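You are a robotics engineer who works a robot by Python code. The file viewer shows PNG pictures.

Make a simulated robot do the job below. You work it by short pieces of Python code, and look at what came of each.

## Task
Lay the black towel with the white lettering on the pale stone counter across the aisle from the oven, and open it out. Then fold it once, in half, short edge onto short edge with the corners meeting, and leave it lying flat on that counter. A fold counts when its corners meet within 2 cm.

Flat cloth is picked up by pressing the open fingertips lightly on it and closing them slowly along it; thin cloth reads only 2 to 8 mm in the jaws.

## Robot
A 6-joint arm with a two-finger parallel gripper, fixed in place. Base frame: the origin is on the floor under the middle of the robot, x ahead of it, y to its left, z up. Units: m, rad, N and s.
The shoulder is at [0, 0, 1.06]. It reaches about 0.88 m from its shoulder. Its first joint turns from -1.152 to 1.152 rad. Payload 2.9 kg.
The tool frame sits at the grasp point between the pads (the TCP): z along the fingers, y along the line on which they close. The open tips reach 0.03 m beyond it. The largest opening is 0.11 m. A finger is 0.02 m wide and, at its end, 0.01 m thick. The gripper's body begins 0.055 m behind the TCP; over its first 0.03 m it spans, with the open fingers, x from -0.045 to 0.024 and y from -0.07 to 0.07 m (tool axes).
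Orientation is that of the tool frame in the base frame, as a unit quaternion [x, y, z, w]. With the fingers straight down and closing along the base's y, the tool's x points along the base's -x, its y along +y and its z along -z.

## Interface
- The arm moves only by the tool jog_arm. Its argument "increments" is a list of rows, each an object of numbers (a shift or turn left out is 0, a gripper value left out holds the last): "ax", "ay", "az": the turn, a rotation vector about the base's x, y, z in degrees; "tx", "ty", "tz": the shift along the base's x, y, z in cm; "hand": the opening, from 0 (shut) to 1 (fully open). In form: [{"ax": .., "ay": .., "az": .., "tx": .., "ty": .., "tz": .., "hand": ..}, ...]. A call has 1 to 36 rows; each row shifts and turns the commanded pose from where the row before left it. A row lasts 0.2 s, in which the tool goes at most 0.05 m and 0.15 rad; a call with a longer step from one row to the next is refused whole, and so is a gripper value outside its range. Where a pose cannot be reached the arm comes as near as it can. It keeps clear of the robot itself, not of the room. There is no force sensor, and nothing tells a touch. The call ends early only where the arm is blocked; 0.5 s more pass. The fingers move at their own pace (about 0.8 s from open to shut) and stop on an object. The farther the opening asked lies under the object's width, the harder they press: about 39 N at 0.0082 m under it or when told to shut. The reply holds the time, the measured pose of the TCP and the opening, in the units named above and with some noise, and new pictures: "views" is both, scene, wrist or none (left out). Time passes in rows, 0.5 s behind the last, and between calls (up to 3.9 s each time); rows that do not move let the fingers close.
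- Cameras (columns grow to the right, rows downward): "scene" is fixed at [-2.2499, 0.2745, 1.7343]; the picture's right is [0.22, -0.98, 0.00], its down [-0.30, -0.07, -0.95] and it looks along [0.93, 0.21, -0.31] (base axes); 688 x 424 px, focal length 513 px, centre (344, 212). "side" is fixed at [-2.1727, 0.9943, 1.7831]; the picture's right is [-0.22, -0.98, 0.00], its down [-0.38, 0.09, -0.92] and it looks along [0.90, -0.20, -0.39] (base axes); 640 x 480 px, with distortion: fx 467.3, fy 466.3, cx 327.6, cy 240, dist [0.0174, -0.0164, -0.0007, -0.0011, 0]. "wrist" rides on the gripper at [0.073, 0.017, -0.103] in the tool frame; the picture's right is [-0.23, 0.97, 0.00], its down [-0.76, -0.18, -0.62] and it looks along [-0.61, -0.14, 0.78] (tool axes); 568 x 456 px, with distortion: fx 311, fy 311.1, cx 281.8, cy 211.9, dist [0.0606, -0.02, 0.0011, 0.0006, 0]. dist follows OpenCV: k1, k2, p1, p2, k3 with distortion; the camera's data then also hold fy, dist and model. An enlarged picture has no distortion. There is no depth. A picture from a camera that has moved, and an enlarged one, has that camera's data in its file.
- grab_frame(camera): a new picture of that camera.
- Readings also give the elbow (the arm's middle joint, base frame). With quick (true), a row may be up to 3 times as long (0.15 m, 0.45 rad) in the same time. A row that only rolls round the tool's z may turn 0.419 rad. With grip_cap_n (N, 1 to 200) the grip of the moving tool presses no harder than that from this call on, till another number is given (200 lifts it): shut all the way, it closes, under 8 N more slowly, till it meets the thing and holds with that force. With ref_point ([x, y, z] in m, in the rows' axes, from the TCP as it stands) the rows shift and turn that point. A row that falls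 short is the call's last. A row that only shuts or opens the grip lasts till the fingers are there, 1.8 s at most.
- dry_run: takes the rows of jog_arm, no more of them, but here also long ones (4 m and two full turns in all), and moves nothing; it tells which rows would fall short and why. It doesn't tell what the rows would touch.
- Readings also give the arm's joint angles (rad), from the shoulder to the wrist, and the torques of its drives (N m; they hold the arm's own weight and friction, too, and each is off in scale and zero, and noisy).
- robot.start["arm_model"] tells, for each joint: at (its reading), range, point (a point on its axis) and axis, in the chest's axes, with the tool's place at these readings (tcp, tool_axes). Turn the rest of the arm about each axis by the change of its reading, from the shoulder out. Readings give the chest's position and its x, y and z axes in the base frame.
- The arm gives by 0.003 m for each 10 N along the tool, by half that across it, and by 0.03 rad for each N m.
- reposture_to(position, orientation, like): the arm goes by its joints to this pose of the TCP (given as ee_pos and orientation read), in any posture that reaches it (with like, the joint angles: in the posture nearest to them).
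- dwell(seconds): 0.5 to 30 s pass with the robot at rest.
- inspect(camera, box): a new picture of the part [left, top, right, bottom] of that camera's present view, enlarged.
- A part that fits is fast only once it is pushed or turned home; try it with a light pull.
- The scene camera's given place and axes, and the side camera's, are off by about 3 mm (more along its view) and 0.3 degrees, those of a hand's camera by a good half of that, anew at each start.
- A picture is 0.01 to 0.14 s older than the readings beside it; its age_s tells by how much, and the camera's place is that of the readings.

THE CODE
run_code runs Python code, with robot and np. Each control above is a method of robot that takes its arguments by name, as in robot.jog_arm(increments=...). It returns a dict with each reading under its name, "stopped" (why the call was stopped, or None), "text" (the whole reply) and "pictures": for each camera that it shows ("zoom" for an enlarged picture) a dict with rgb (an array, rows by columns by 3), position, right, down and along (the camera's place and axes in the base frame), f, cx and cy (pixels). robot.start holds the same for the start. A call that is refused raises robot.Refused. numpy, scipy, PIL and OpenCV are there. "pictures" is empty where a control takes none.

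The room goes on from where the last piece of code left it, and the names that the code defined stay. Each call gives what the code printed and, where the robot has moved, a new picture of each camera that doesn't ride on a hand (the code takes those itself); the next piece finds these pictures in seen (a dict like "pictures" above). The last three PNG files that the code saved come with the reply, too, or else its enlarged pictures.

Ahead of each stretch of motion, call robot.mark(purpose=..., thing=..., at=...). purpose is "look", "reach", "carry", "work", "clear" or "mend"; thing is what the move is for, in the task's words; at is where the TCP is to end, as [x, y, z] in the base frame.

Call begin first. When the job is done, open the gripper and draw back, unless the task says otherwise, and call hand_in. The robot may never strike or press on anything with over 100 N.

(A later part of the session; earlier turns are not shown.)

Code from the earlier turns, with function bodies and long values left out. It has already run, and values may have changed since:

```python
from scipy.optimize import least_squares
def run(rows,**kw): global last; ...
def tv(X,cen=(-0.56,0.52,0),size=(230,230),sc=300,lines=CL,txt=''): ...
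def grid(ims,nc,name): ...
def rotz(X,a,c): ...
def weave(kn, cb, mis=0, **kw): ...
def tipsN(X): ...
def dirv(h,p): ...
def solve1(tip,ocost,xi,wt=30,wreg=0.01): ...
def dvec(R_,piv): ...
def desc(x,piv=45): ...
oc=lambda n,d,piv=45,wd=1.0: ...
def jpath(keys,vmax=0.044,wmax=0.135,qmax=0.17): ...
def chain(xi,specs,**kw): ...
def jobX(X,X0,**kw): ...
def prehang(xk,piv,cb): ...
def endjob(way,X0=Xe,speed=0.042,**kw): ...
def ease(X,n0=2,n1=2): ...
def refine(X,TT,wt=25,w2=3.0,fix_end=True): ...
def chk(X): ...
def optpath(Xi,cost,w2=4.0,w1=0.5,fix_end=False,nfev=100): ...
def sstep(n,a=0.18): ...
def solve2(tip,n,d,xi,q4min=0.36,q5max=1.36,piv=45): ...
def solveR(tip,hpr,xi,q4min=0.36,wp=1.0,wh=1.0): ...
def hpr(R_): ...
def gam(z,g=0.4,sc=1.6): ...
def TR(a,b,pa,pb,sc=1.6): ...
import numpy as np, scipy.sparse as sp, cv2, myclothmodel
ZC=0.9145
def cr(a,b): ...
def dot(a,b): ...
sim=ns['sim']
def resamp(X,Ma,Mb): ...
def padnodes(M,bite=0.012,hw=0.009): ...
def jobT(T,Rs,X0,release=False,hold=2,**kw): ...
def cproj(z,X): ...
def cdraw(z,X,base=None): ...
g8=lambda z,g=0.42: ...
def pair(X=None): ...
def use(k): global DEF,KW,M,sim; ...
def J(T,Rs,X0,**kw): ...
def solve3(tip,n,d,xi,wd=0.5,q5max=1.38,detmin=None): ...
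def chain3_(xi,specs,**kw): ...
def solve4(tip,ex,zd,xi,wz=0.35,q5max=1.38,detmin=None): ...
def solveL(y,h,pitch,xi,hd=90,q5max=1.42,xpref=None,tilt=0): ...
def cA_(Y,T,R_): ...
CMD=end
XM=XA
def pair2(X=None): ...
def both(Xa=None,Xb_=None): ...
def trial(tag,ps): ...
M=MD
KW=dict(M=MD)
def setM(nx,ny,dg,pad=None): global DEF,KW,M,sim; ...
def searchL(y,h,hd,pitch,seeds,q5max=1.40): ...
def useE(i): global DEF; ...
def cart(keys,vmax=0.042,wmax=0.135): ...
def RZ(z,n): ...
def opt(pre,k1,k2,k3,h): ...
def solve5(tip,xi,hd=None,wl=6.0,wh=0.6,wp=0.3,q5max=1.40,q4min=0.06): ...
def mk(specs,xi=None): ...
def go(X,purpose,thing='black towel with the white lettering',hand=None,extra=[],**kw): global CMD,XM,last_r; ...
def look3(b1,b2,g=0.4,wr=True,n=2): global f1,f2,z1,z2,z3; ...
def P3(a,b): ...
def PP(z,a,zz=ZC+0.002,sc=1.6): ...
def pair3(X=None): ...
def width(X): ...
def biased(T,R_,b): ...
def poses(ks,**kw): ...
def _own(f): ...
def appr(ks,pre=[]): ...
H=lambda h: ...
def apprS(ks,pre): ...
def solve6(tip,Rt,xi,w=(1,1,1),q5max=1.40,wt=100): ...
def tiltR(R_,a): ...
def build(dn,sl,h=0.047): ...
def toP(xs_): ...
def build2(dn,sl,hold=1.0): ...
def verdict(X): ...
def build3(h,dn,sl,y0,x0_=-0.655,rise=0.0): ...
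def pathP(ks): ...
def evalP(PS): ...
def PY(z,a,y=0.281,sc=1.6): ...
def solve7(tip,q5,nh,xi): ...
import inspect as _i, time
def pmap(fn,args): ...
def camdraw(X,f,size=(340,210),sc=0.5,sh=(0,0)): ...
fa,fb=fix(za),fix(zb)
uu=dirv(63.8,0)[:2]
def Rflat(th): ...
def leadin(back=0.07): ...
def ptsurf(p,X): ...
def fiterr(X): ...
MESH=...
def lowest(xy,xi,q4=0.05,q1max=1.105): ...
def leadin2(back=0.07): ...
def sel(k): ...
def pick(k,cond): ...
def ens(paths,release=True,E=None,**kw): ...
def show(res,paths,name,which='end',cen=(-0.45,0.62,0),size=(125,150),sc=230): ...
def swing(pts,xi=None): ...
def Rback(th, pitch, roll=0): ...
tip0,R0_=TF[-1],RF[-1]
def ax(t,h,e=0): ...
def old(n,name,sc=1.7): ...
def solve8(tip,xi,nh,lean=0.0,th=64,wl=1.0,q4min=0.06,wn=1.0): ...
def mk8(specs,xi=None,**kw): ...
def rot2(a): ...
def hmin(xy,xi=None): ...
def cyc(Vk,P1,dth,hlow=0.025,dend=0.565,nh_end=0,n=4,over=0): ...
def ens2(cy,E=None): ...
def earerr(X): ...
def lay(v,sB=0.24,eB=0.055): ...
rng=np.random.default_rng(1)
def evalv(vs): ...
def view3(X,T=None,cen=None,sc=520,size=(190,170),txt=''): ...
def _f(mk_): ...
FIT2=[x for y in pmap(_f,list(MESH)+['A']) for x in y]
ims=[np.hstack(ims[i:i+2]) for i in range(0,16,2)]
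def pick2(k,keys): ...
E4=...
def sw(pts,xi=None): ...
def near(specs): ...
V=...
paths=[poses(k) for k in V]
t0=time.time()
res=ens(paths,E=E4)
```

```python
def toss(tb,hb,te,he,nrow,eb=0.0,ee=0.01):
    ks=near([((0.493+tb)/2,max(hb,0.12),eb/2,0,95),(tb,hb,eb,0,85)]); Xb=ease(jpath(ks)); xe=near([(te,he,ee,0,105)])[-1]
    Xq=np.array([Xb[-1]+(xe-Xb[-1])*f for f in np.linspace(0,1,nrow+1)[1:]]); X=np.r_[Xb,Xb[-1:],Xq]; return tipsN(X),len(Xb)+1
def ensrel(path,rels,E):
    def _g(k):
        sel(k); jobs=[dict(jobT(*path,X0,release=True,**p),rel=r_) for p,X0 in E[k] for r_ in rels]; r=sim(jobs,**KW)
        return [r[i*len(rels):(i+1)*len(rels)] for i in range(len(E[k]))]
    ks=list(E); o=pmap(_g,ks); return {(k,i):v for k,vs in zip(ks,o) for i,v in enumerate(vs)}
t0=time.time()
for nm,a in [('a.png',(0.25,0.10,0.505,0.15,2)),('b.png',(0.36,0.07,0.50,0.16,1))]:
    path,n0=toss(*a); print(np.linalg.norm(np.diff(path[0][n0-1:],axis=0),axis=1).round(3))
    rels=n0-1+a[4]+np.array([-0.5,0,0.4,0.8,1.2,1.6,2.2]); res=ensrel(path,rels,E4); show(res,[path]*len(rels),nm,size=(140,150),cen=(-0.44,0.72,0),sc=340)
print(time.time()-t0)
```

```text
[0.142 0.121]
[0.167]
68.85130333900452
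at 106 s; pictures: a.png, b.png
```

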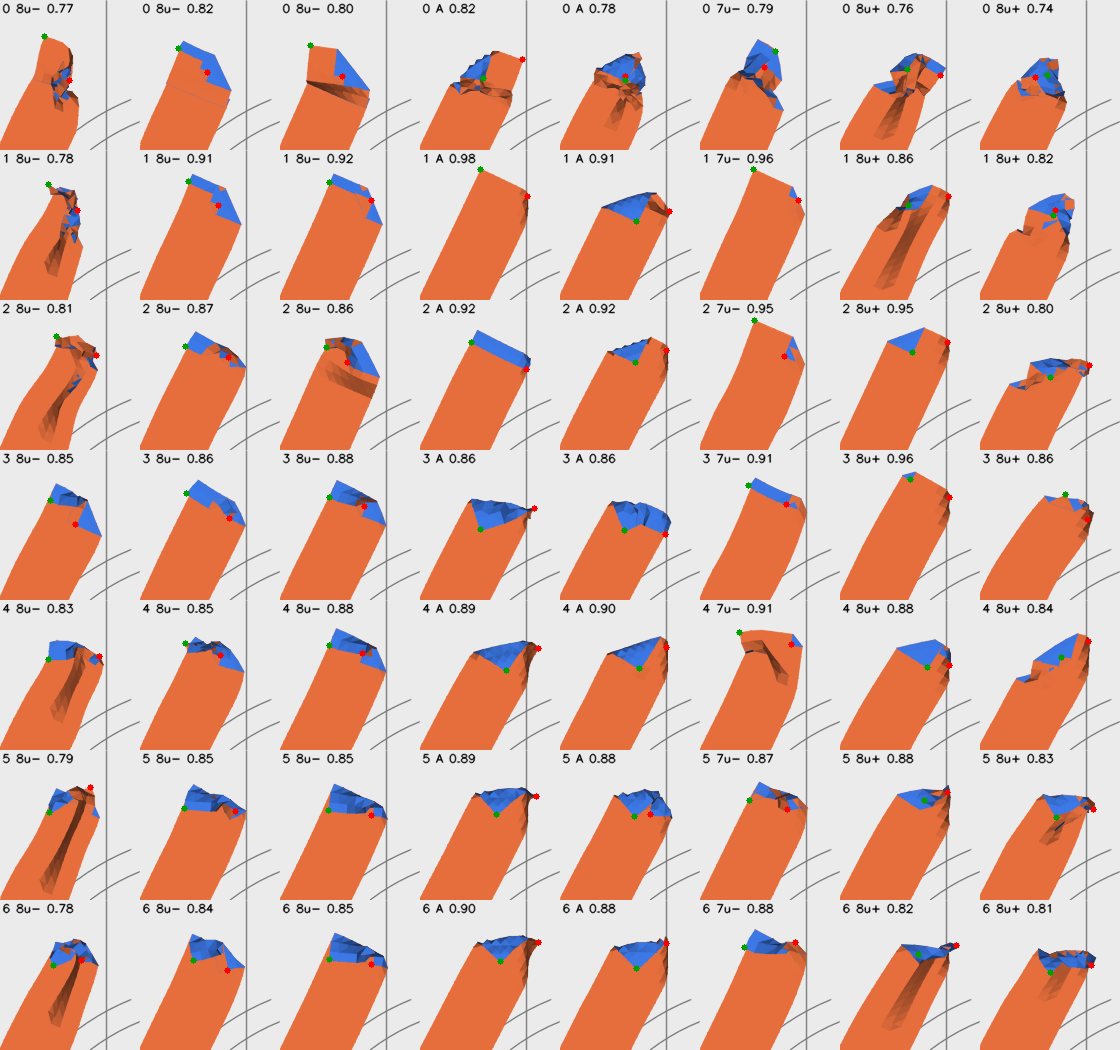

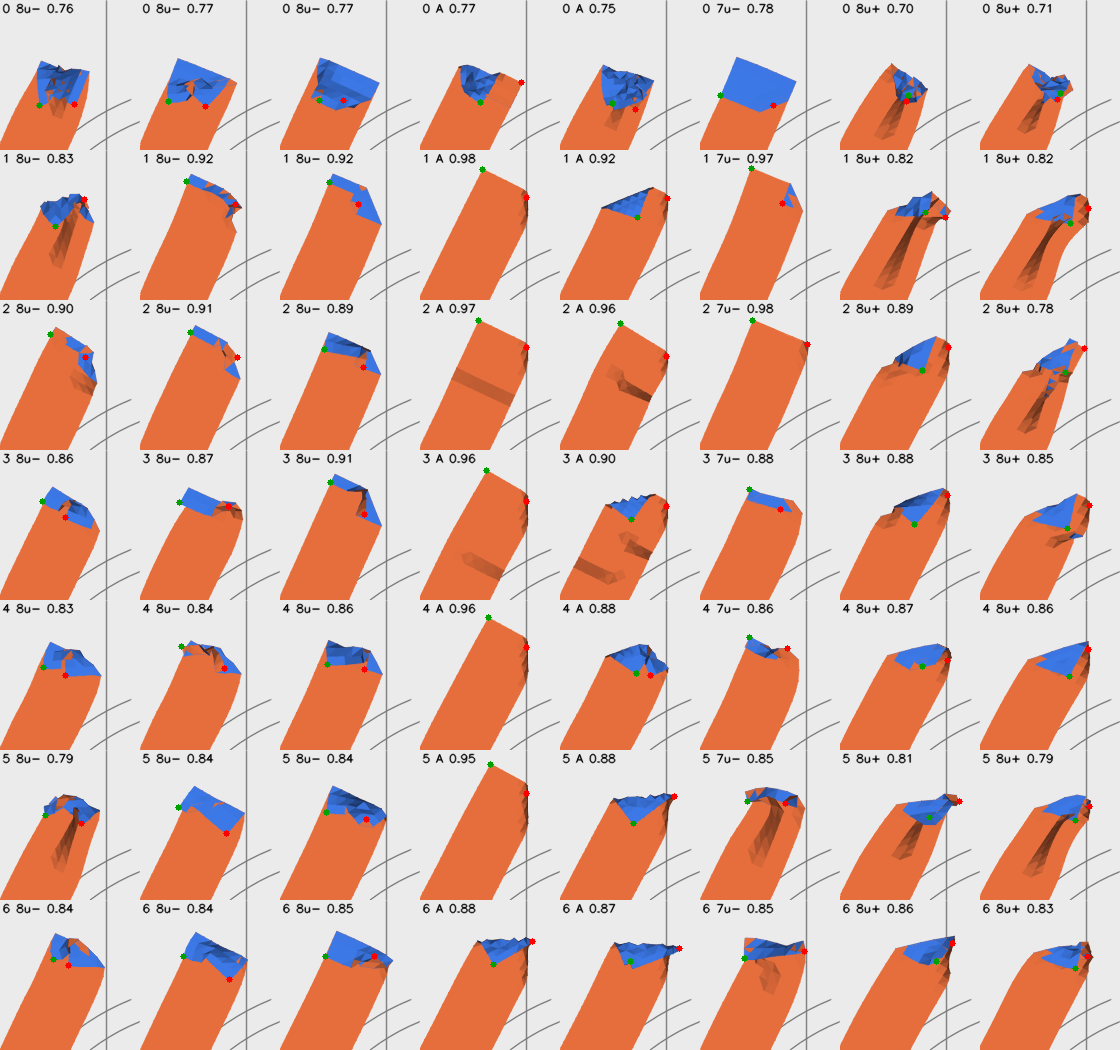

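```python
p0=poses([XM[-1],XM[-1]+1e-4]); rd_=ens([p0],E=E4)
E5={k:[(E4[k][i][0],rd_[(k,i)][0][-1]) for i in range(len(E4[k]))] for k in E4}
def strokejob(X,starts,mot,p,bump=0.0,speed=0.025,**kw):
    """starts: world xy of fingertips; mot: list of (dx,dy,dth) of their midpoint"""
    st=np.array(starts,float); pin=[int(np.argmin(np.linalg.norm(X[:,:2]-q,axis=1)+2*np.abs(X[:,2]-ZC))) for q in st]; c=np.r_[st.mean(0),0]; P0=X[pin].astype(float); P0[:,2]=ZC+0.0015
    mot=np.r_[[[0,0,0]],mot]; s_=np.r_[0,np.cumsum(np.maximum(np.linalg.norm(np.diff(mot[:,:2],axis=0),axis=1),np.abs(np.diff(mot[:,2]))/400))]
    u=np.linspace(0,s_[-1],int(s_[-1]/speed)+2); m=np.stack([np.interp(u,s_,mot[:,a]) for a in range(3)],1); m=np.r_[m[:1],m,m[-1:],m[-1:]]
    K=np.array([(P0-c)@rot2(a).T+c+[dx,dy,0] for dx,dy,a in m]); return dict(X0=X,pin=pin,K=K,rel=len(K),extra=0.6,T=K[:,0],**{**p,**kw})
def ensS(strokes,E,**kw):
    def _g(k):
        sel(k); jobs=[strokejob(X0,st,mot,p,**kw) for p,X0 in E[k] for st,mot in strokes]; r=sim(jobs,**KW)
        return [r[i*len(strokes):(i+1)*len(strokes)] for i in range(len(E[k]))]
    ks=list(E); o=pmap(_g,ks); return {(k,i):v for k,vs in zip(ks,o) for i,v in enumerate(vs)}
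def showS(res,name,fr=-1,**kw):
    n=len(next(iter(res.values()))); ims=[]
    for j in range(n):
        for key,v in res.items(): sel(key[0]); X=v[j][fr if np.isscalar(fr) else fr[j]]; ims.append(tv(X,**{**dict(cen=(-0.56,0.55,0),size=(140,150),sc=220,txt=f'{j} {key[0]} {M.cover(X):.2f}'),**kw}))
    grid(ims,len(res),name)
a2=lambda t,e: ax(t,0,e)[:2]
ST=[([a2(0.03,0.07)],[(-0.11,-0.035,0)]),
    ([a2(0.10,0.07)],[(-0.13,-0.08,0)]),
    ([a2(0.25,0.07)],[(-0.10,-0.12,0)]),
    ([a2(0.14,0.07),a2(0.26,0.07)],[(-0.08,-0.06,-19)]),
    ([a2(0.14,0.07),a2(0.26,0.07)],[(0.10,0.04,-19)]),
    ([a2(0.14,0.07),a2(0.26,0.07)],[(0.10,0.04,-19),(-0.08,-0.06,-19)])]
t0=time.time(); res=ensS(ST,E5); print(time.time()-t0); showS(res,'a.png')
```

```text
26.739174842834473
at 106 s; pictures: a.png
```

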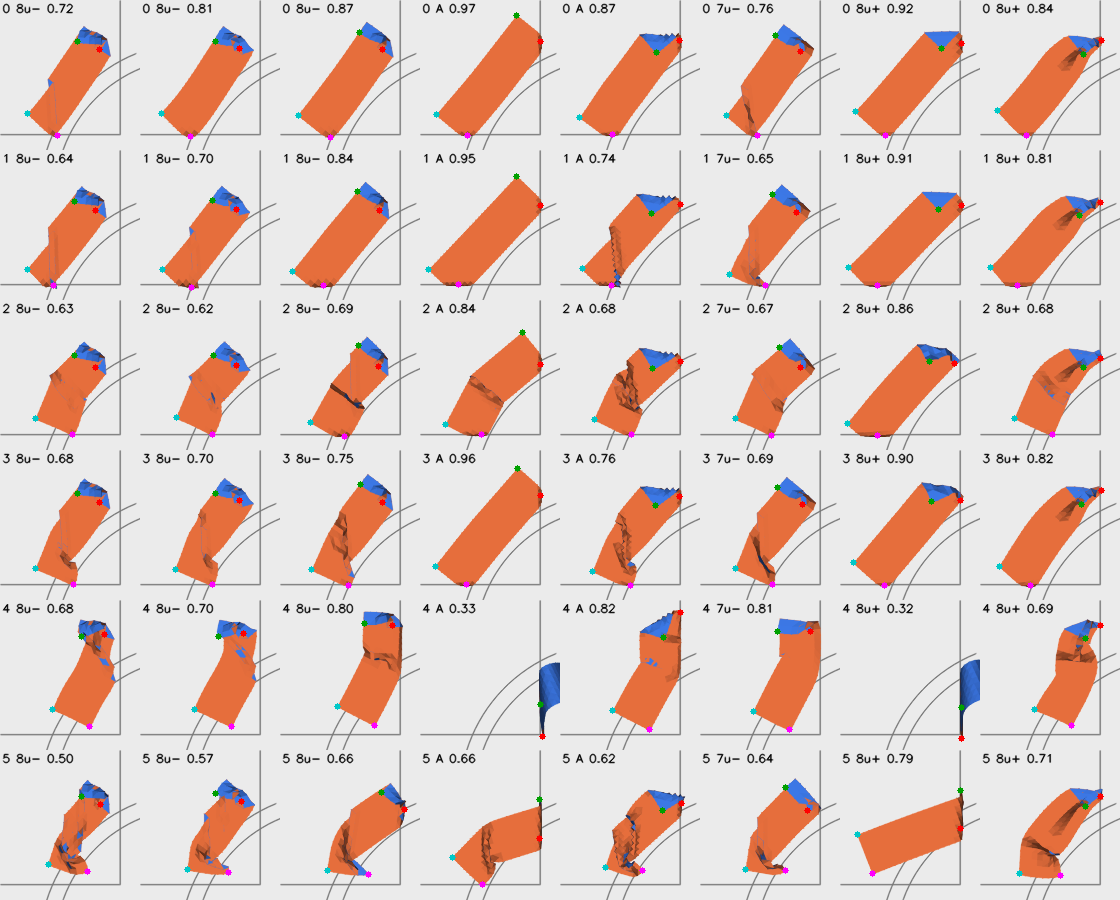

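```python
E6={'8u-':pick2('8u-',[(0.012,0.01,0.52),(0.015,0.04,0.62)]),'8u+':pick2('8u+',[(0.012,0.04,0.52),(0.015,0.01,0.52)]),'7u-':pick2('7u-',[(0.015,0.01,0.52)]),'9a':pick2('9a',[(0.015,0.04,0.52)])}
ll=np.array([-uu[1],uu[0],0]); u3=np.r_[uu,0]
def Rpose(tip,lean,yaw):
    """tool leaning along the towel by lean, outward as the reach demands, pad turned by yaw"""
    a=np.sin(np.radians(lean)); best=None
    f=lambda b: np.hypot(*(tip[:2]-0.23*(a*uu+b*ll[:2])))-0.672
    bs=np.linspace(-0.5,0.95,60); v=np.array([f(b) for b in bs]); ok=(v<=0)&(a*a+bs*bs<0.98)
    b=bs[ok][np.argmin(np.abs(bs[ok]))] if ok.any() else np.sqrt(max(0.97-a*a,0))
    z=a*u3+b*ll+np.array([0,0,-np.sqrt(max(1-a*a-b*b,1e-3))]); z/=np.linalg.norm(z)
    x=dirv(63.8+90+yaw,0); x=x-(x@z)*z; x/=np.linalg.norm(x); return np.c_[x,np.cross(z,x),z]
def key(t,h,e,lean,yaw):
    p=ax(t,h,e); R_=Rpose(p,lean,yaw); p[2]=max(p[2],ZC+0.23*(1+R_[2,2])+0.003); return (p,R_)
def foldpath(v):
    ks=[(tip0,R0_),key(0.38,v[0],0.0,20,v[1])]+[key(*v[2+5*i:7+5*i]) for i in range(3)]+[key(0.0,0.02,0.0,8,0)]
    return cart(ks,vmax=0.046,wmax=0.2)
LOv=np.array([0.07,-10, 0.15,0.03,-0.03,-35,-40, 0.02,0.02,-0.04,-25,-40, -0.05,0.02,-0.05,-15,-40]); HIv=np.array([0.2,50, 0.32,0.22,0.08,55,40, 0.25,0.15,0.08,50,40, 0.15,0.08,0.08,35,40])
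def cornerr(X):
    I=M.I; d=np.array([X[I[0,0],:2]-X[I[-1,0],:2],X[I[0,-1],:2]-X[I[-1,-1],:2]]); return np.linalg.norm(d,axis=1)
def evalf(vs,E=None):
    E=E or E6; paths=[foldpath(v) for v in vs]; res=ens(paths,E=E); out=[]
    for j,v in enumerate(vs):
        e=[]
        for k_,r in res.items(): sel(k_[0]); e.append(earerr(r[j][-1]))
        out.append((np.mean(np.sqrt(np.array(e)+0.002)),np.array(e),v,len(paths[j][0]),{k_:r[j][-1] for k_,r in res.items()}))
    return out
RS=[]; t0=time.time(); RS+=evalf([LOv+(HIv-LOv)*rng.random(17) for _ in range(48)]); print(time.time()-t0)
RS.sort(key=lambda r:r[0])
np.set_printoptions(suppress=True,linewidth=200)
for r in RS[:10]+RS[-2:]: print(round(r[0],3),(r[1]*1000).round(0),r[2].round(2),r[3])
ims=[]
for r in RS[:6]:
    for k_,X in r[4].items(): sel(k_[0]); ims.append(tv(X,cen=(-0.57,0.46,0),size=(170,170),sc=420,txt=f'{k_[0]} {earerr(X)*1000:.0f}'))
grid(ims,6,'a.png')
```

```text
267.30168652534485
0.162 [46. 30. 26. 34. 25.  1.] [ 0.18 18.    0.2   0.08  0.07 51.56 11.7   0.08  0.11 -0.01 -0.84  3.34  0.03  0.04  0.08 -6.49  9.1 ] 19
0.166 [65. 37. 42.  9. 25.  1.] [  0.16   1.92   0.25   0.18   0.04  19.88 -19.38   0.05   0.02  -0.03  -7.62   4.61   0.03   0.03  -0.01   8.06  23.92] 19
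0.169 [27. 41. 47. 37. 24.  1.] [  0.14  15.18   0.26   0.04   0.03  49.2  -23.61   0.05   0.07   0.02   3.24  -1.28   0.08   0.07  -0.04   4.09   9.54] 17
0.175 [31. 57. 46. 34. 24.  1.] [  0.19  47.64   0.22   0.17   0.04  15.39  14.35   0.09   0.13   0.01 -13.89 -39.12   0.08   0.03   0.07  -5.25 -14.71] 18
0.184 [39. 41. 23. 20. 15. 64.] [  0.17  26.35   0.19   0.16  -0.02  25.59  12.4    0.02   0.09   0.05  31.89  16.46   0.13   0.07   0.07   5.74 -37.27] 21
0.185 [16. 35. 39. 57. 35. 20.] [  0.12  35.01   0.17   0.1    0.02  50.77  14.74   0.18   0.15  -0.01  20.26 -31.39  -0.02   0.06   0.06  16.79   6.38] 20
0.186 [30. 38. 59. 30. 24. 21.] [  0.17  30.52   0.22   0.03  -0.01  32.45 -33.28   0.09   0.05   0.05   1.93 -33.02   0.02   0.04   0.04   1.01  15.49] 18
0.191 [63. 32. 46. 27. 25. 21.] [  0.09  -3.81   0.3    0.15   0.08   4.23 -25.66   0.03   0.12  -0.03  23.29   5.08   0.1    0.08  -0.02   9.13  20.12] 21
0.191 [57. 32. 42. 37. 24. 20.] [  0.19  11.72   0.2    0.17  -0.02   8.49 -11.35   0.15   0.1    0.04   7.43  30.95   0.12   0.08   0.01  21.5   -5.54] 19
0.191 [63. 65. 26. 59. 24.  2.] [  0.12   5.89   0.15   0.08   0.06 -33.18 -26.8    0.09   0.09   0.    41.2  -23.4    0.06   0.07   0.07  28.67 -29.16] 24
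0.284 [100. 119.  48.  52.  96.  71.] [  0.08  -4.5    0.19   0.22   0.05  43.12 -36.04   0.18   0.08   0.01  28.12 -15.33   0.05   0.04   0.    11.67 -27.37] 20
0.286 [104.  85.  83.  79.  64.  68.] [  0.16  -2.16   0.21   0.21   0.08  54.31 -36.6    0.21   0.14   0.07  28.62  14.05   0.09   0.05   0.05  10.1  -21.93] 20
at 106 s; pictures: a.png
```

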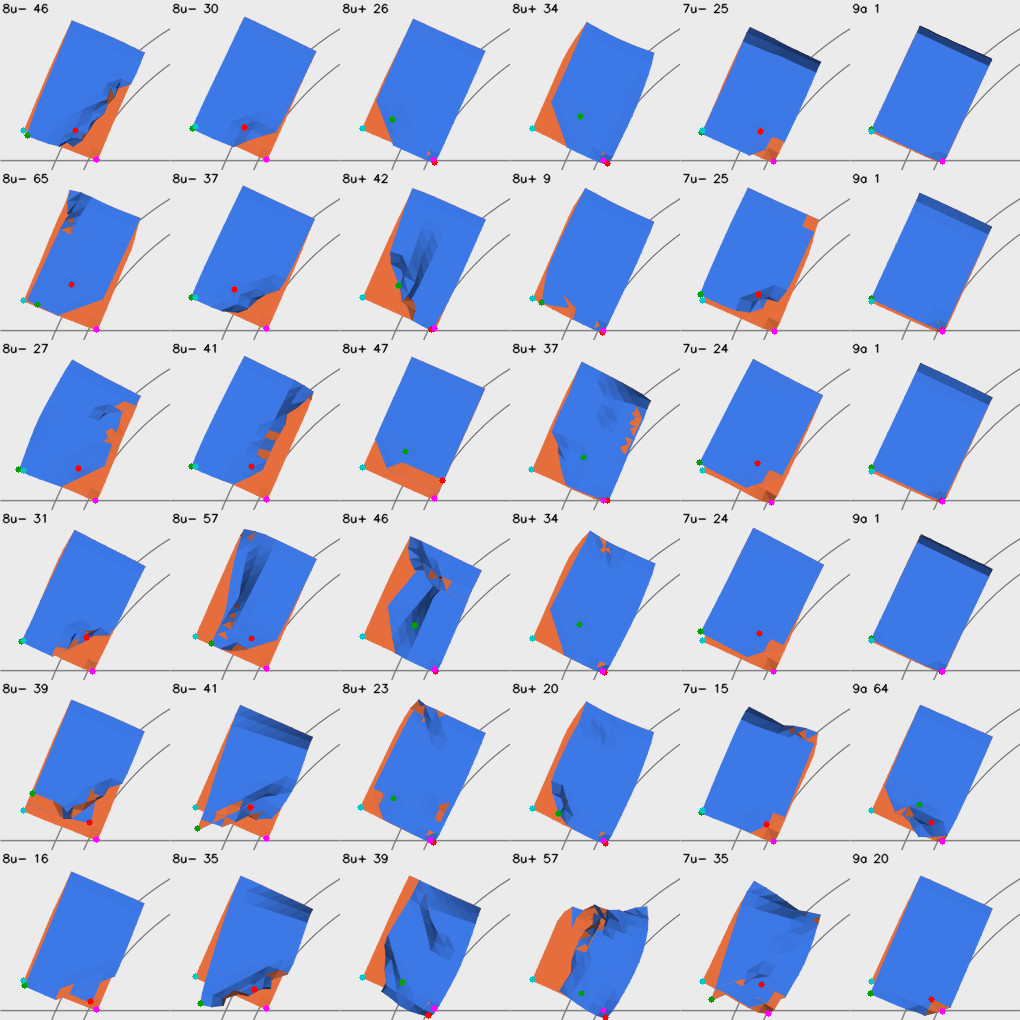

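```python
def reachkey(t,h,e,lean,roll,xi):
    p=ax(t,h,e); p[2]=max(p[2],ZC+hmin(p[:2])+0.006); x=solve8(p,xi,64,lean,wl=3,wn=0.0)
    o=least_squares(lambda a: tipsN(np.r_[x[:5],a])[1][0,:,0]@u3*1.0+0*a,[-0.8+x[3]]); x[5]=np.clip(o.x[0]+np.radians(roll),-2.9,2.9); return x
def tentpath(v):
    k1=reachkey(*v[0:5],XM[-1]); k2=reachkey(*v[5:10],k1); k3=reachkey(*v[10:15],k2); return cart([(lambda T,R_:(T[0],R_[0]))(*tipsN(x)) for x in [XM[-1],k1,k2,k3]],vmax=0.048,wmax=0.25),[k1,k2,k3]
LOt=np.array([0.15,0.10,-0.01,-60,-50, 0.30,0.10,-0.01,-50,-50, 0.44,0.08,-0.01,-10,-60]); HIt=np.array([0.40,0.32,0.08,0,50, 0.45,0.28,0.06,10,60, 0.50,0.16,0.04,10,90])
def evalt(vs,E=None):
    E=E or E6; paths=[tentpath(v)[0] for v in vs]
    def _g(k):
        sel(k); r1=sim([jobT(T,Rs,X0,release=True,hold=1,**p) for p,X0 in E[k] for T,Rs in paths],**KW); ps=[p for p,_ in E[k] for _2 in paths]; j2=[]
        for r,p in zip(r1,ps):
            X=r[-1]; pin=[M.I[-1,M.nx//2-1],M.I[-1,M.nx//2+1]]; K=np.array([X[pin]-u3*d for d in np.r_[np.linspace(0,0.2,6),0.2]]); j2.append(dict(X0=X,pin=pin,K=K,extra=0.2,inf=1,**p))
        r2=sim(j2,**KW); return [(M.cover(a[-1]),M.cover(b[-1]),a[-1],b[-1]) for a,b in zip(r1,r2)]
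    ks=list(E); o=pmap(_g,ks); out=[]; n=len(vs)
    for j,v in enumerate(vs):
        rr={(k,i):ok[i*n+j] for k,ok in zip(ks,o) for i in range(len(E[k]))}; c=np.array([x[:2] for x in rr.values()]); out.append((-c.mean(),c,v,len(paths[j][0]),rr))
    return out
RT=[]; t0=time.time(); RT+=evalt([LOt+(HIt-LOt)*rng.random(15) for _ in range(14)])+evalt([LOt+(HIt-LOt)*rng.random(15) for _ in range(14)])+evalt([LOt+(HIt-LOt)*rng.random(15) for _ in range(14)]); print(time.time()-t0)
RT.sort(key=lambda r:r[0])
for r in RT[:8]+RT[-2:]: print(round(-r[0],3),r[1][:,0].round(2),r[1][:,1].round(2),r[2].round(2),r[3])
```

```text
230.91456007957458
0.867 [0.85 0.88 0.83 0.85 0.8  0.87] [0.88 0.9  0.85 0.86 0.96 0.87] [  0.37   0.24   0.04 -38.53  -0.5    0.35   0.13   0.02 -10.33  14.38   0.48   0.11  -0.01  -5.75 -16.55] 12
0.866 [0.76 0.94 0.83 0.83 0.86 0.87] [0.82 0.95 0.86 0.88 0.92 0.87] [  0.33   0.29  -0.   -31.81 -41.2    0.38   0.16   0.05 -21.9  -32.08   0.49   0.11  -0.01  -4.63  -2.54] 13
0.857 [0.83 0.79 0.84 0.81 0.89 0.87] [0.88 0.89 0.85 0.83 0.93 0.87] [  0.16   0.13   0.02 -39.75  -6.24   0.34   0.16   0.02 -28.88  32.48   0.49   0.08  -0.    -7.96  -7.07] 16
0.851 [0.82 0.88 0.83 0.82 0.78 0.87] [0.91 0.89 0.83 0.86 0.78 0.95] [  0.17   0.2    0.04 -26.13 -46.98   0.42   0.23   0.01 -21.72  31.31   0.49   0.1    0.03  -1.52  82.97] 18
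0.85 [0.79 0.87 0.83 0.79 0.88 0.89] [0.78 0.91 0.84 0.84 0.88 0.89] [  0.23   0.15   0.08 -55.46 -44.19   0.42   0.24   0.01 -27.56  25.67   0.48   0.13   0.01   9.6  -37.8 ] 17
0.849 [0.76 0.9  0.85 0.81 0.88 0.87] [0.79 0.91 0.85 0.8  0.88 0.87] [  0.16   0.22   0.   -42.32  -2.36   0.34   0.27   0.01 -16.34  57.03   0.48   0.11   0.03  -6.13 -44.4 ] 20
0.849 [0.85 0.89 0.8  0.82 0.86 0.82] [0.86 0.91 0.8  0.86 0.87 0.82] [  0.31   0.25   0.07 -55.6    1.85   0.3    0.13  -0.01   1.97 -13.73   0.47   0.14   0.02   8.53  13.47] 13
0.847 [0.78 0.91 0.86 0.8  0.86 0.82] [0.81 0.95 0.87 0.8  0.88 0.82] [  0.31   0.3    0.06 -34.78 -20.91   0.32   0.19   0.01 -35.91  47.03   0.48   0.12   0.03   0.51  -0.84] 16
0.727 [0.7  0.78 0.64 0.69 0.74 0.71] [0.72 0.83 0.64 0.84 0.71 0.73] [  0.16   0.21   0.05 -51.18  30.21   0.33   0.19   0.01  -4.18 -22.37   0.46   0.08   0.03  -9.33 -12.81] 16
0.725 [0.74 0.69 0.66 0.71 0.71 0.7 ] [0.83 0.65 0.8  0.74 0.77 0.7 ] [  0.17   0.24   0.05 -12.79  15.86   0.38   0.13   0.04 -49.76  22.63   0.45   0.09   0.04   8.55  48.04] 16
at 106 s; pictures: none, as the robot has not moved
```

```python
def _f(mk_):
    setM(*MESH[mk_]); ps=[dict(cb=cb,kc=kc,mu=mu,mucc=mu) for cb in (0.013,0.018) for kc in (0.1,0.3,1.0) for mu in (0.55,0.8,1.1)]
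    T,Rs,X0=leadin2()
    r=sim([jobT(T,Rs,X0,inf=1,**p) for p in ps],**KW); return [(mk_,p,x[-1],fiterr(x[-1])) for p,x in zip(ps,r)]
t0=time.time(); FIT3=[x for y in pmap(_f,list(MESH)) for x in y]; print(time.time()-t0)
FIT3=[f for f in FIT3 if np.isfinite(f[3]).all()]
FIT3.sort(key=lambda f: np.linalg.norm(f[3][2:]))
for f in FIT3[:24]: print(f[0],f[1],(f[3]*1000).round(0))
ims=[]
for f in FIT3[:8]:
    sel(f[0]); ims+=[camdraw(f[2],fa,sc=0.45,size=(310,215)),camdraw(f[2],fb,sc=0.45,size=(290,215))]
ims=[np.hstack(ims[i:i+2]) for i in range(0,16,2)]; grid(ims,2,'a.png')
for mu in (0.55,0.8,1.1): print(mu,np.mean([np.abs(f[3]) for f in FIT3 if f[1]['mu']==mu],0).round(4))
```

```text
43.30961322784424
8u- {'cb': 0.013, 'kc': 0.1, 'mu': 0.55, 'mucc': 0.55} [ 2. 98.  7.  4.  2.  9. 15. -8.]
8u- {'cb': 0.018, 'kc': 0.3, 'mu': 0.8, 'mucc': 0.8} [ 19. 106.   9.   1.  11.   3.  11. -12.]
8u- {'cb': 0.013, 'kc': 1.0, 'mu': 0.55, 'mucc': 0.55} [15. 49.  3. 13.  2. 20.  8. -1.]
8u+ {'cb': 0.013, 'kc': 0.1, 'mu': 0.55, 'mucc': 0.55} [ 69.  52.  15.   3.  10.  17.  16. -12.]
8u- {'cb': 0.013, 'kc': 0.3, 'mu': 1.1, 'mucc': 1.1} [ 17.  55.  13.   3.  16.  11.  15. -18.]
7a {'cb': 0.013, 'kc': 1.0, 'mu': 0.55, 'mucc': 0.55} [ 56.  46.  18.   5.   1.  18.  19. -11.]
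8u+ {'cb': 0.018, 'kc': 0.1, 'mu': 0.55, 'mucc': 0.55} [ 68.  57.  16.   4.  10.  17.  18. -13.]
8u+ {'cb': 0.013, 'kc': 0.3, 'mu': 0.55, 'mucc': 0.55} [ 26.  53.  14.   8.   2.  21.  20. -11.]
8u- {'cb': 0.013, 'kc': 1.0, 'mu': 1.1, 'mucc': 1.1} [  8.  48.  13.   6.  24.   3.  16. -15.]
8u+ {'cb': 0.018, 'kc': 1.0, 'mu': 0.8, 'mucc': 0.8} [  8.  59.  19.   2.  15.   7.  19. -18.]
8a {'cb': 0.013, 'kc': 0.1, 'mu': 0.8, 'mucc': 0.8} [ 63.  24.  16.   1.  12.  12.  23. -15.]
8u+ {'cb': 0.018, 'kc': 0.3, 'mu': 0.8, 'mucc': 0.8} [ 66.  57.  18.   2.  15.   7.  21. -17.]
8u+ {'cb': 0.018, 'kc': 1.0, 'mu': 0.55, 'mucc': 0.55} [ 22.  59.  16.   9.   2.  21.  20. -11.]
8u+ {'cb': 0.018, 'kc': 0.3, 'mu': 0.55, 'mucc': 0.55} [ 66.  58.  18.   8.   2.  21.  20. -11.]
8u+ {'cb': 0.018, 'kc': 0.1, 'mu': 0.8, 'mucc': 0.8} [ 68.  55.  17.   4.  18.   9.  18. -18.]
8a {'cb': 0.013, 'kc': 0.1, 'mu': 0.55, 'mucc': 0.55} [64. 20. 15. 19.  2. 21. 18. -7.]
8a {'cb': 0.018, 'kc': 0.1, 'mu': 0.8, 'mucc': 0.8} [ 66.  25.  19.   3.  12.  12.  24. -15.]
8a {'cb': 0.013, 'kc': 0.3, 'mu': 0.55, 'mucc': 0.55} [68. 19. 15. 22.  2. 21. 18. -6.]
8a {'cb': 0.018, 'kc': 0.3, 'mu': 0.8, 'mucc': 0.8} [ 66.  70.  19.  12.   3.  20.  22. -12.]
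8a {'cb': 0.013, 'kc': 1.0, 'mu': 0.55, 'mucc': 0.55} [64. 17. 14. 22.  2. 21. 19. -7.]
8a {'cb': 0.018, 'kc': 1.0, 'mu': 1.1, 'mucc': 1.1} [ 65.  25.  20.   1.  13.   9.  25. -18.]
8a {'cb': 0.018, 'kc': 0.1, 'mu': 0.55, 'mucc': 0.55} [67. 22. 16. 22.  2. 21. 19. -7.]
8a {'cb': 0.018, 'kc': 0.3, 'mu': 0.55, 'mucc': 0.55} [68. 19. 16. 24.  1. 21. 19. -6.]
8a {'cb': 0.013, 'kc': 0.1, 'mu': 1.1, 'mucc': 1.1} [ 63.  26.  17.   5.  18.   6.  24. -20.]
0.55 [0.035  0.0511 0.0208 0.0249 0.003  0.0205 0.0252 0.0092]
0.8 [0.0423 0.0545 0.0247 0.0167 0.008  0.0164 0.03   0.0153]
1.1 [0.0435 0.0549 0.0262 0.0102 0.0164 0.0091 0.0321 0.0206]
at 106 s; pictures: a.png
```

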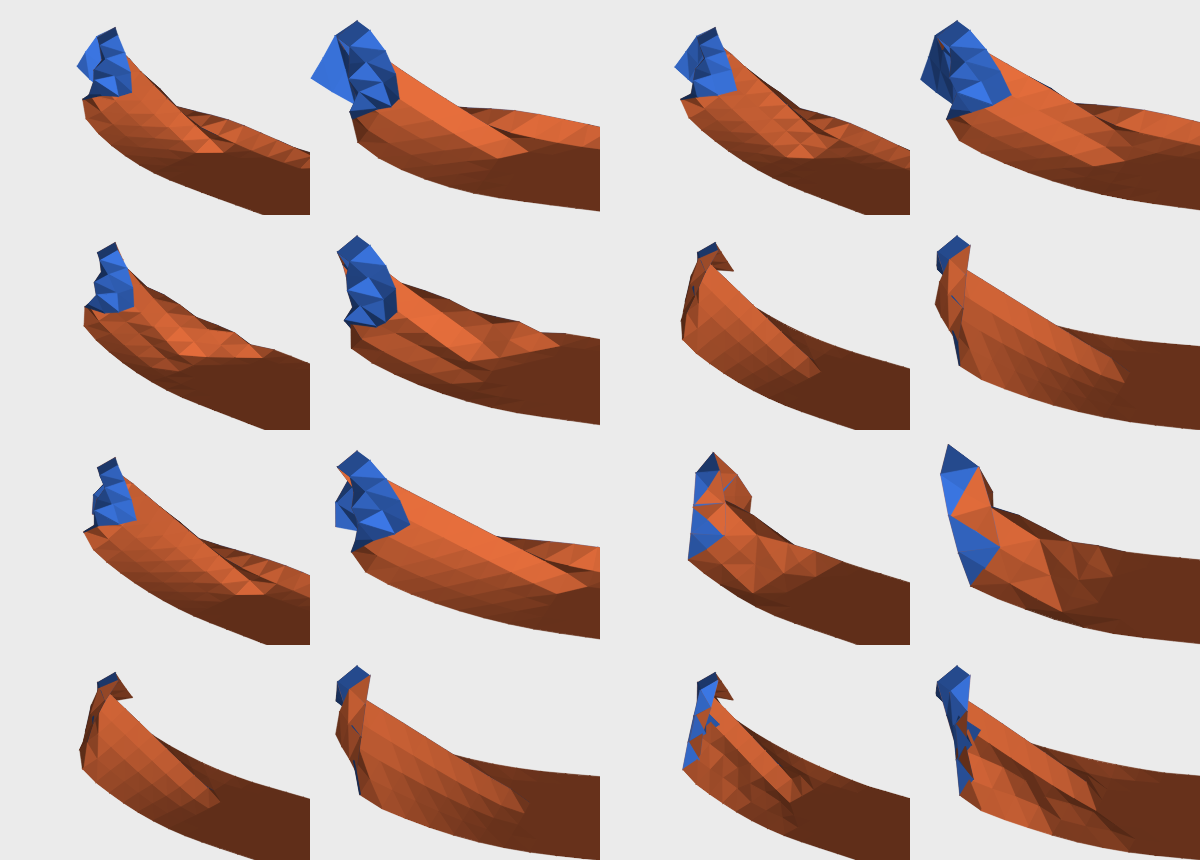

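```python
def pick3(k,keys): return [(f[1],f[2]) for f in FIT3 if f[0]==k and (f[1]['cb'],f[1]['kc'],f[1]['mu']) in keys]
E7={'8u-':pick3('8u-',[(0.013,0.1,0.55),(0.018,0.3,0.8),(0.013,1.0,0.55)]),'8u+':pick3('8u+',[(0.013,0.3,0.55),(0.018,1.0,0.8)]),'8a':pick3('8a',[(0.013,0.1,0.8),(0.013,1.0,0.55)]),'7a':pick3('7a',[(0.013,1.0,0.55)])}
def pullA(X,p,end=(-0.70,0.292),s_=0.03,e_=0.04):
    i=int(np.argmin(np.abs(M.uv[:,1]-(M.L-s_))+np.abs(M.uv[:,0]+e_))); q=X[i,:2]; return strokejob(X,[q],[(end[0]-q[0],end[1]-q[1],0)],p,speed=0.035)
def ensQ(paths,E,**kw):
    def _g(k):
        sel(k); r1=sim([jobT(T,Rs,X0,release=True,**p) for p,X0 in E[k] for T,Rs in paths],**KW); ps=[p for p,_ in E[k] for _2 in paths]
        r2=sim([pullA(r[-1] if r[-1][:,2].mean()>0.8 else r[0],p,**kw) for r,p in zip(r1,ps)],**KW); n=len(paths)
        return [[[r1[i*n+j][len(paths[j][0])+1],r1[i*n+j][-1],r2[i*n+j][-1]] for j in range(n)] for i in range(len(E[k]))]
    ks=list(E); o=pmap(_g,ks); return {(k,i):v for k,vs in zip(ks,o) for i,v in enumerate(vs)}
V=[sw([(-0.378,0.775,0),(-0.335,0.772,0),(-0.29,0.76,0),(-0.25,0.742,0)]),
   sw([(-0.37,0.765,0.17),(-0.315,0.75,0.18),(-0.27,0.735,0.14),(-0.255,0.735,0.04)]),
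   sw([(-0.37,0.79,0),(-0.32,0.795,0),(-0.275,0.78,0),(-0.255,0.76,0)]),
   sw([(-0.378,0.775,0,70,-15),(-0.335,0.772,0,70,-30),(-0.29,0.76,0,70,-40),(-0.25,0.742,0,70,-40)]),
   sw([(-0.38,0.745,0.17),(-0.33,0.715,0.17),(-0.285,0.71,0.13),(-0.25,0.735,0.04)])]
paths=[poses(k) for k in V]; t0=time.time(); res=ensQ(paths,E7); print(time.time()-t0)
for fr,nm in enumerate(['a.png','b.png','c.png']): showS(res,nm,fr,cen=(-0.52,0.55,0))
```

```text
41.250550746917725
at 106 s; pictures: a.png, b.png, c.png
```

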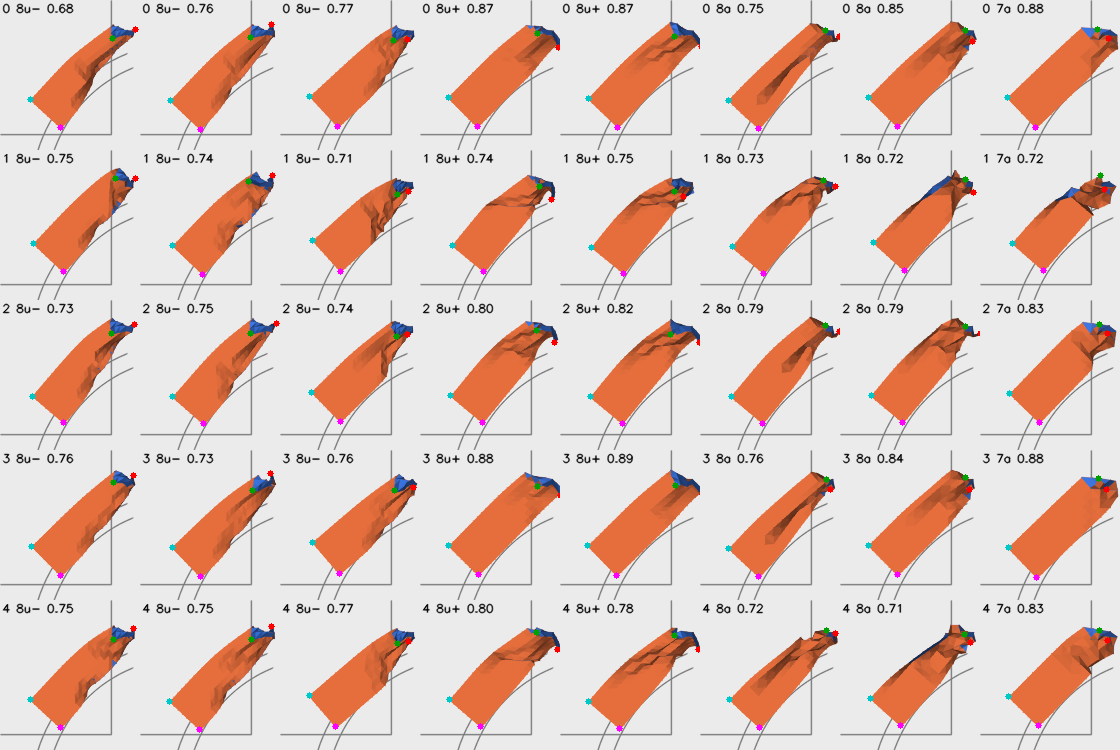

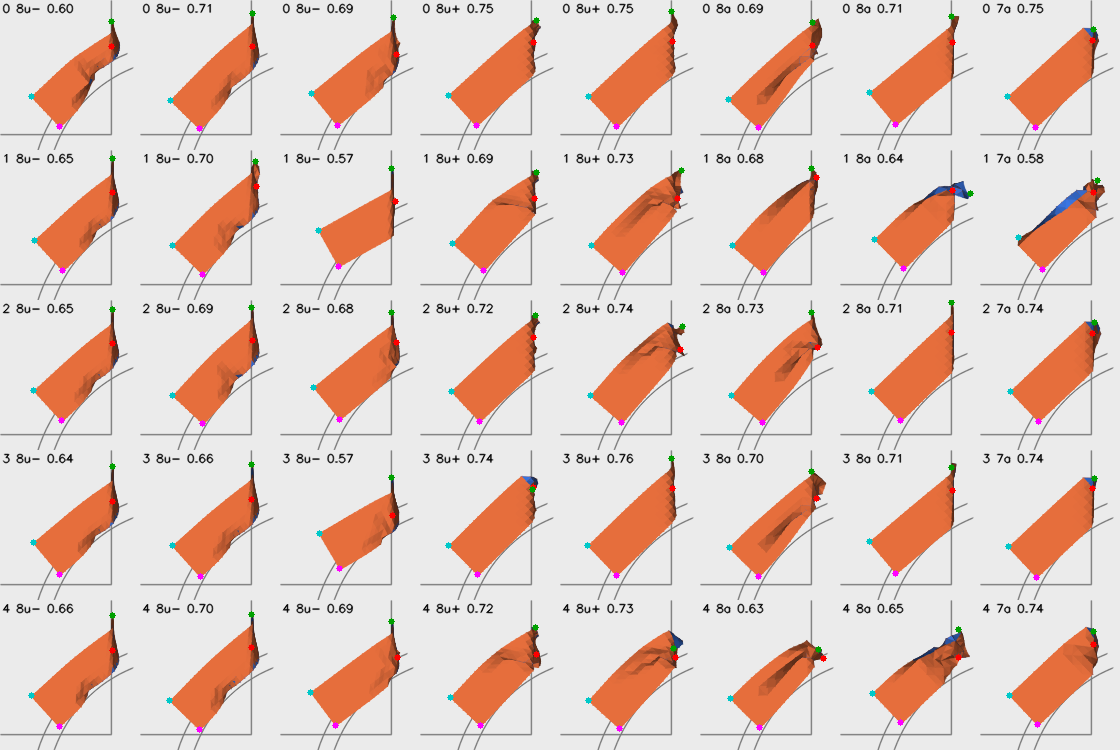

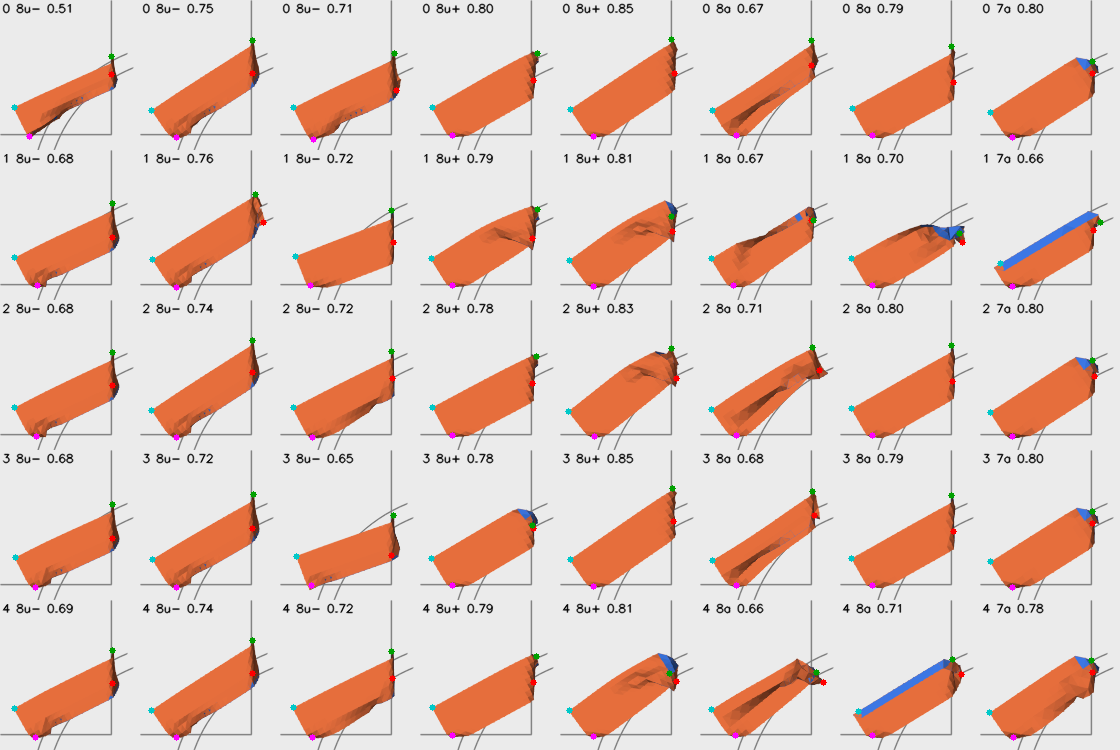

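```python
vs=[RS[0][2],RS[2][2],np.array([0.13,20, 0.25,0.13,0.0,30,5, 0.12,0.10,0.0,25,0, 0.04,0.05,0.0,15,0]),np.array([0.13,20, 0.27,0.12,0.0,10,5, 0.24,0.03,0.0,5,0, 0.12,0.025,0.0,5,0]),np.array([0.15,20, 0.22,0.16,0.0,-30,5, 0.10,0.10,0.0,-20,0, 0.04,0.04,0.0,0,0])]
paths=[p0]+[foldpath(v) for v in vs]; t0=time.time(); res=ens(paths,E=E7); print(time.time()-t0); show(res,paths,'a.png',size=(140,170),cen=(-0.52,0.56,0),sc=260)
```

```text
38.12403416633606
at 106 s; pictures: a.png
```

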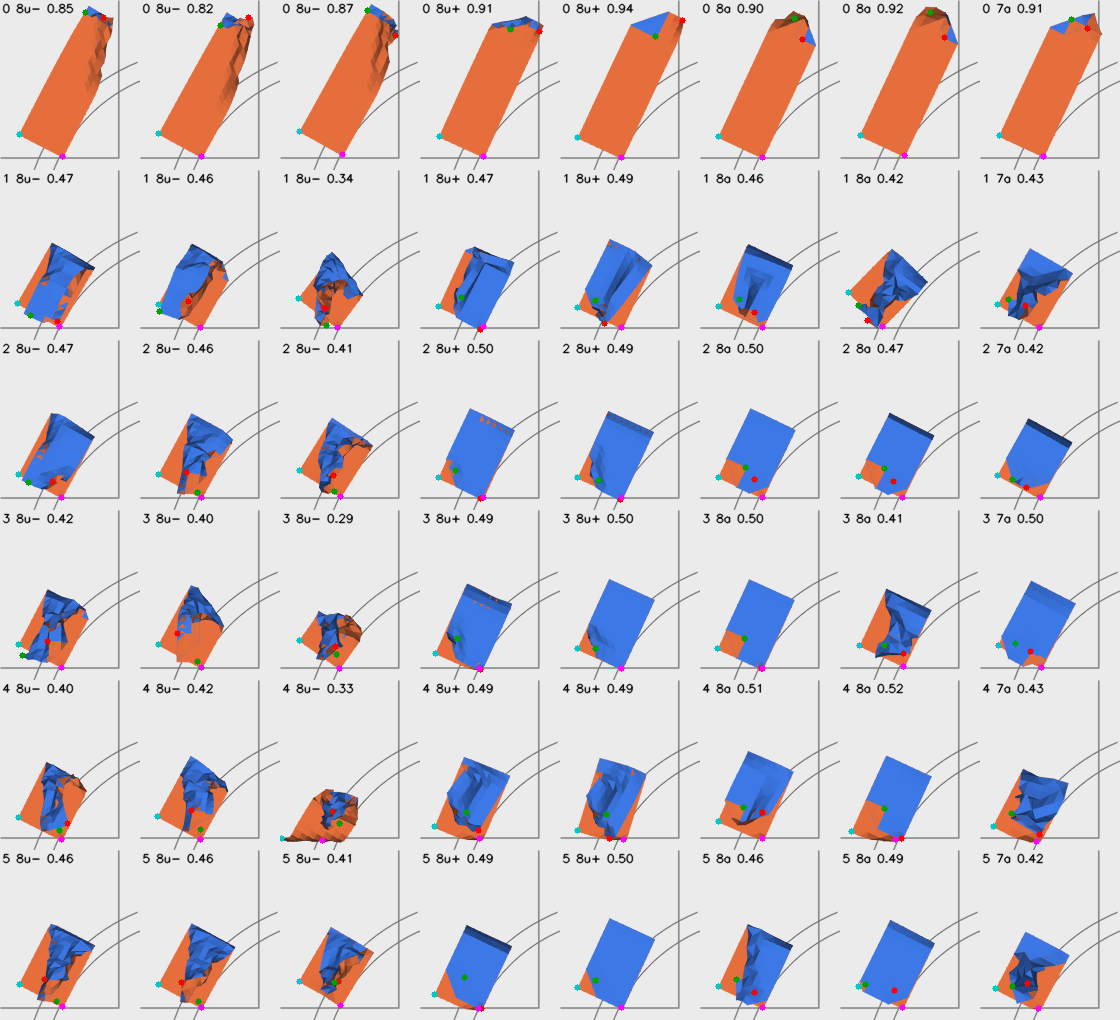

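```python
E8={k:[(E7[k][i][0],res[(k,i)][0][-1]) for i in range(len(E7[k]))] for k in E7}
E8['8u-']=[E5['8u-'][0],E5['8u-'][1],E8['8u-'][2]]; 
def chain(E,steps,**kw):
    """steps: list of functions (X,p)->job; returns states after each"""
    def _g(k):
        sel(k); Xs=[X for p,X in E[k] for _ in steps[0]]; ps=[p for p,X in E[k] for _ in steps[0]]; n=len(steps[0]); hist=[[] for _ in Xs]
        for st in steps:
            r=sim([st[i%n](X,p) for i,(X,p) in enumerate(zip(Xs,ps))],**KW); Xs=[x[-1] for x in r]
            for h_,X in zip(hist,Xs): h_.append(X)
        return [[hist[i*n+j] for j in range(n)] for i in range(len(E[k]))]
    ks=list(E); o=pmap(_g,ks); return {(k,i):v for k,vs in zip(ks,o) for i,v in enumerate(vs)}
def S_(s_,e_,*ends):
    def f(X,p):
        i=int(np.argmin(np.abs(M.uv[:,1]-(M.L-s_))+np.abs(M.uv[:,0]+e_))); q=X[i,:2]; return strokejob(X,[q],[(e[0]-q[0],e[1]-q[1],0) for e in ends],p,speed=0.035)
    return f
st1=[S_(0.0,0.07,(-0.685,0.295)),S_(0.05,0.07,(-0.685,0.295)),S_(0.10,0.07,(-0.685,0.295)),S_(0.05,0.04,(-0.685,0.295)),S_(0.15,0.04,(-0.685,0.295)),S_(0.15,0.0,(-0.66,0.295))]
t0=time.time(); rc=chain(E8,[st1]); print(time.time()-t0); showS(rc,'a.png')
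```

```text
21.780320167541504
at 106 s; pictures: a.png
```

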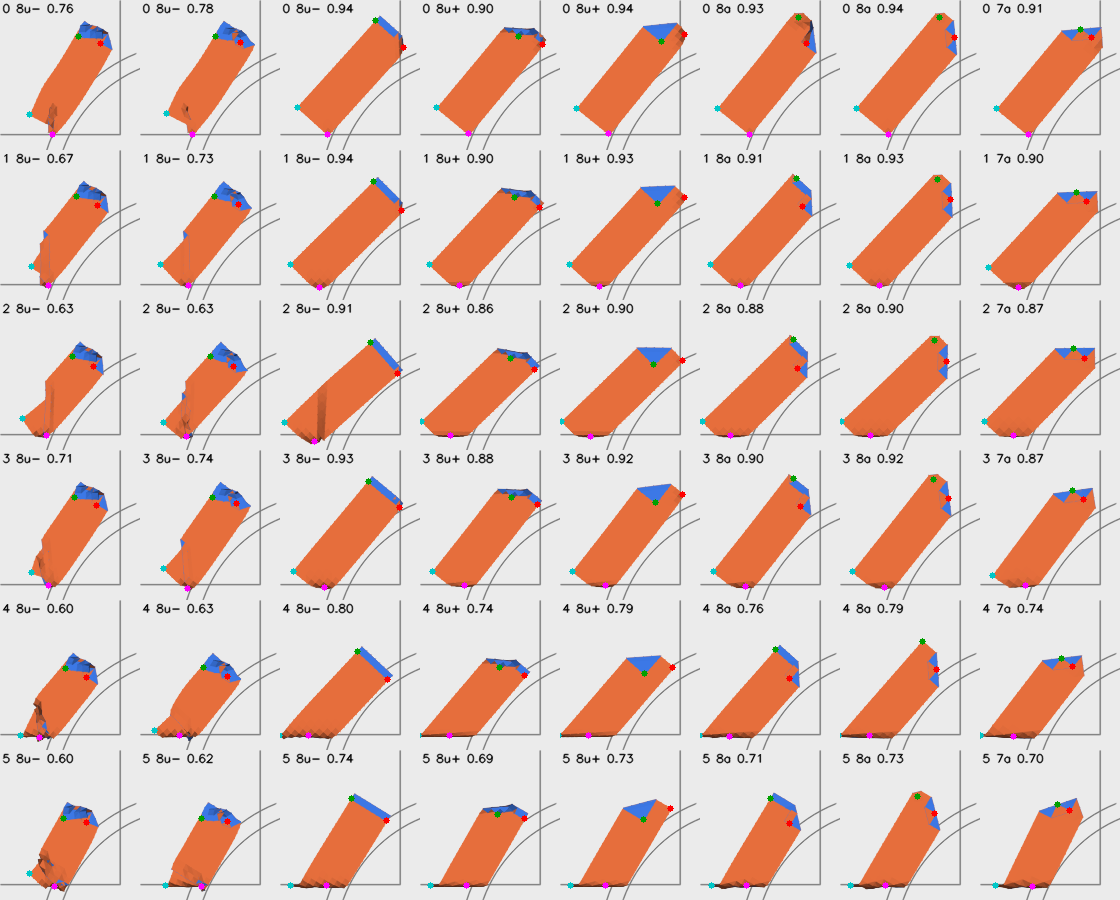

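```python
robot.mark(purpose='clear',thing='black towel with the white lettering',at=[float(v) for v in CMD[0]])
r=run([dict(hand=1.0)],views='none')
look3([265,205,465,330],[270,205,440,325])
```

```text
t: 107.1
ee_pos: [-0.3974, 0.749, 1.0584]
orientation: [-0.179, 0.841, 0.506, -0.072]
opening: 0.11
joint angles: [1.028, -1.457, 0.0, 0.056, -0.216, -0.665, -1.684]
joint torques: [0.44, 19.07, 0.13, 6.91, 0.02, 0.89, 0.06]
elbow: [-0.1862, 0.3126, 1.131]
joints allow a turn about the tool's z of: [4.712, -1.222]
chest position: [-0.0004, 0.0, 1.0611]
chest axes: [[1.0, 0.0, 0.0], [0.0, 1.0, 0.0], [0.0, 0.0, 1.0]]
at 108 s; pictures: scene, side, a.png, b.png, c.png
```

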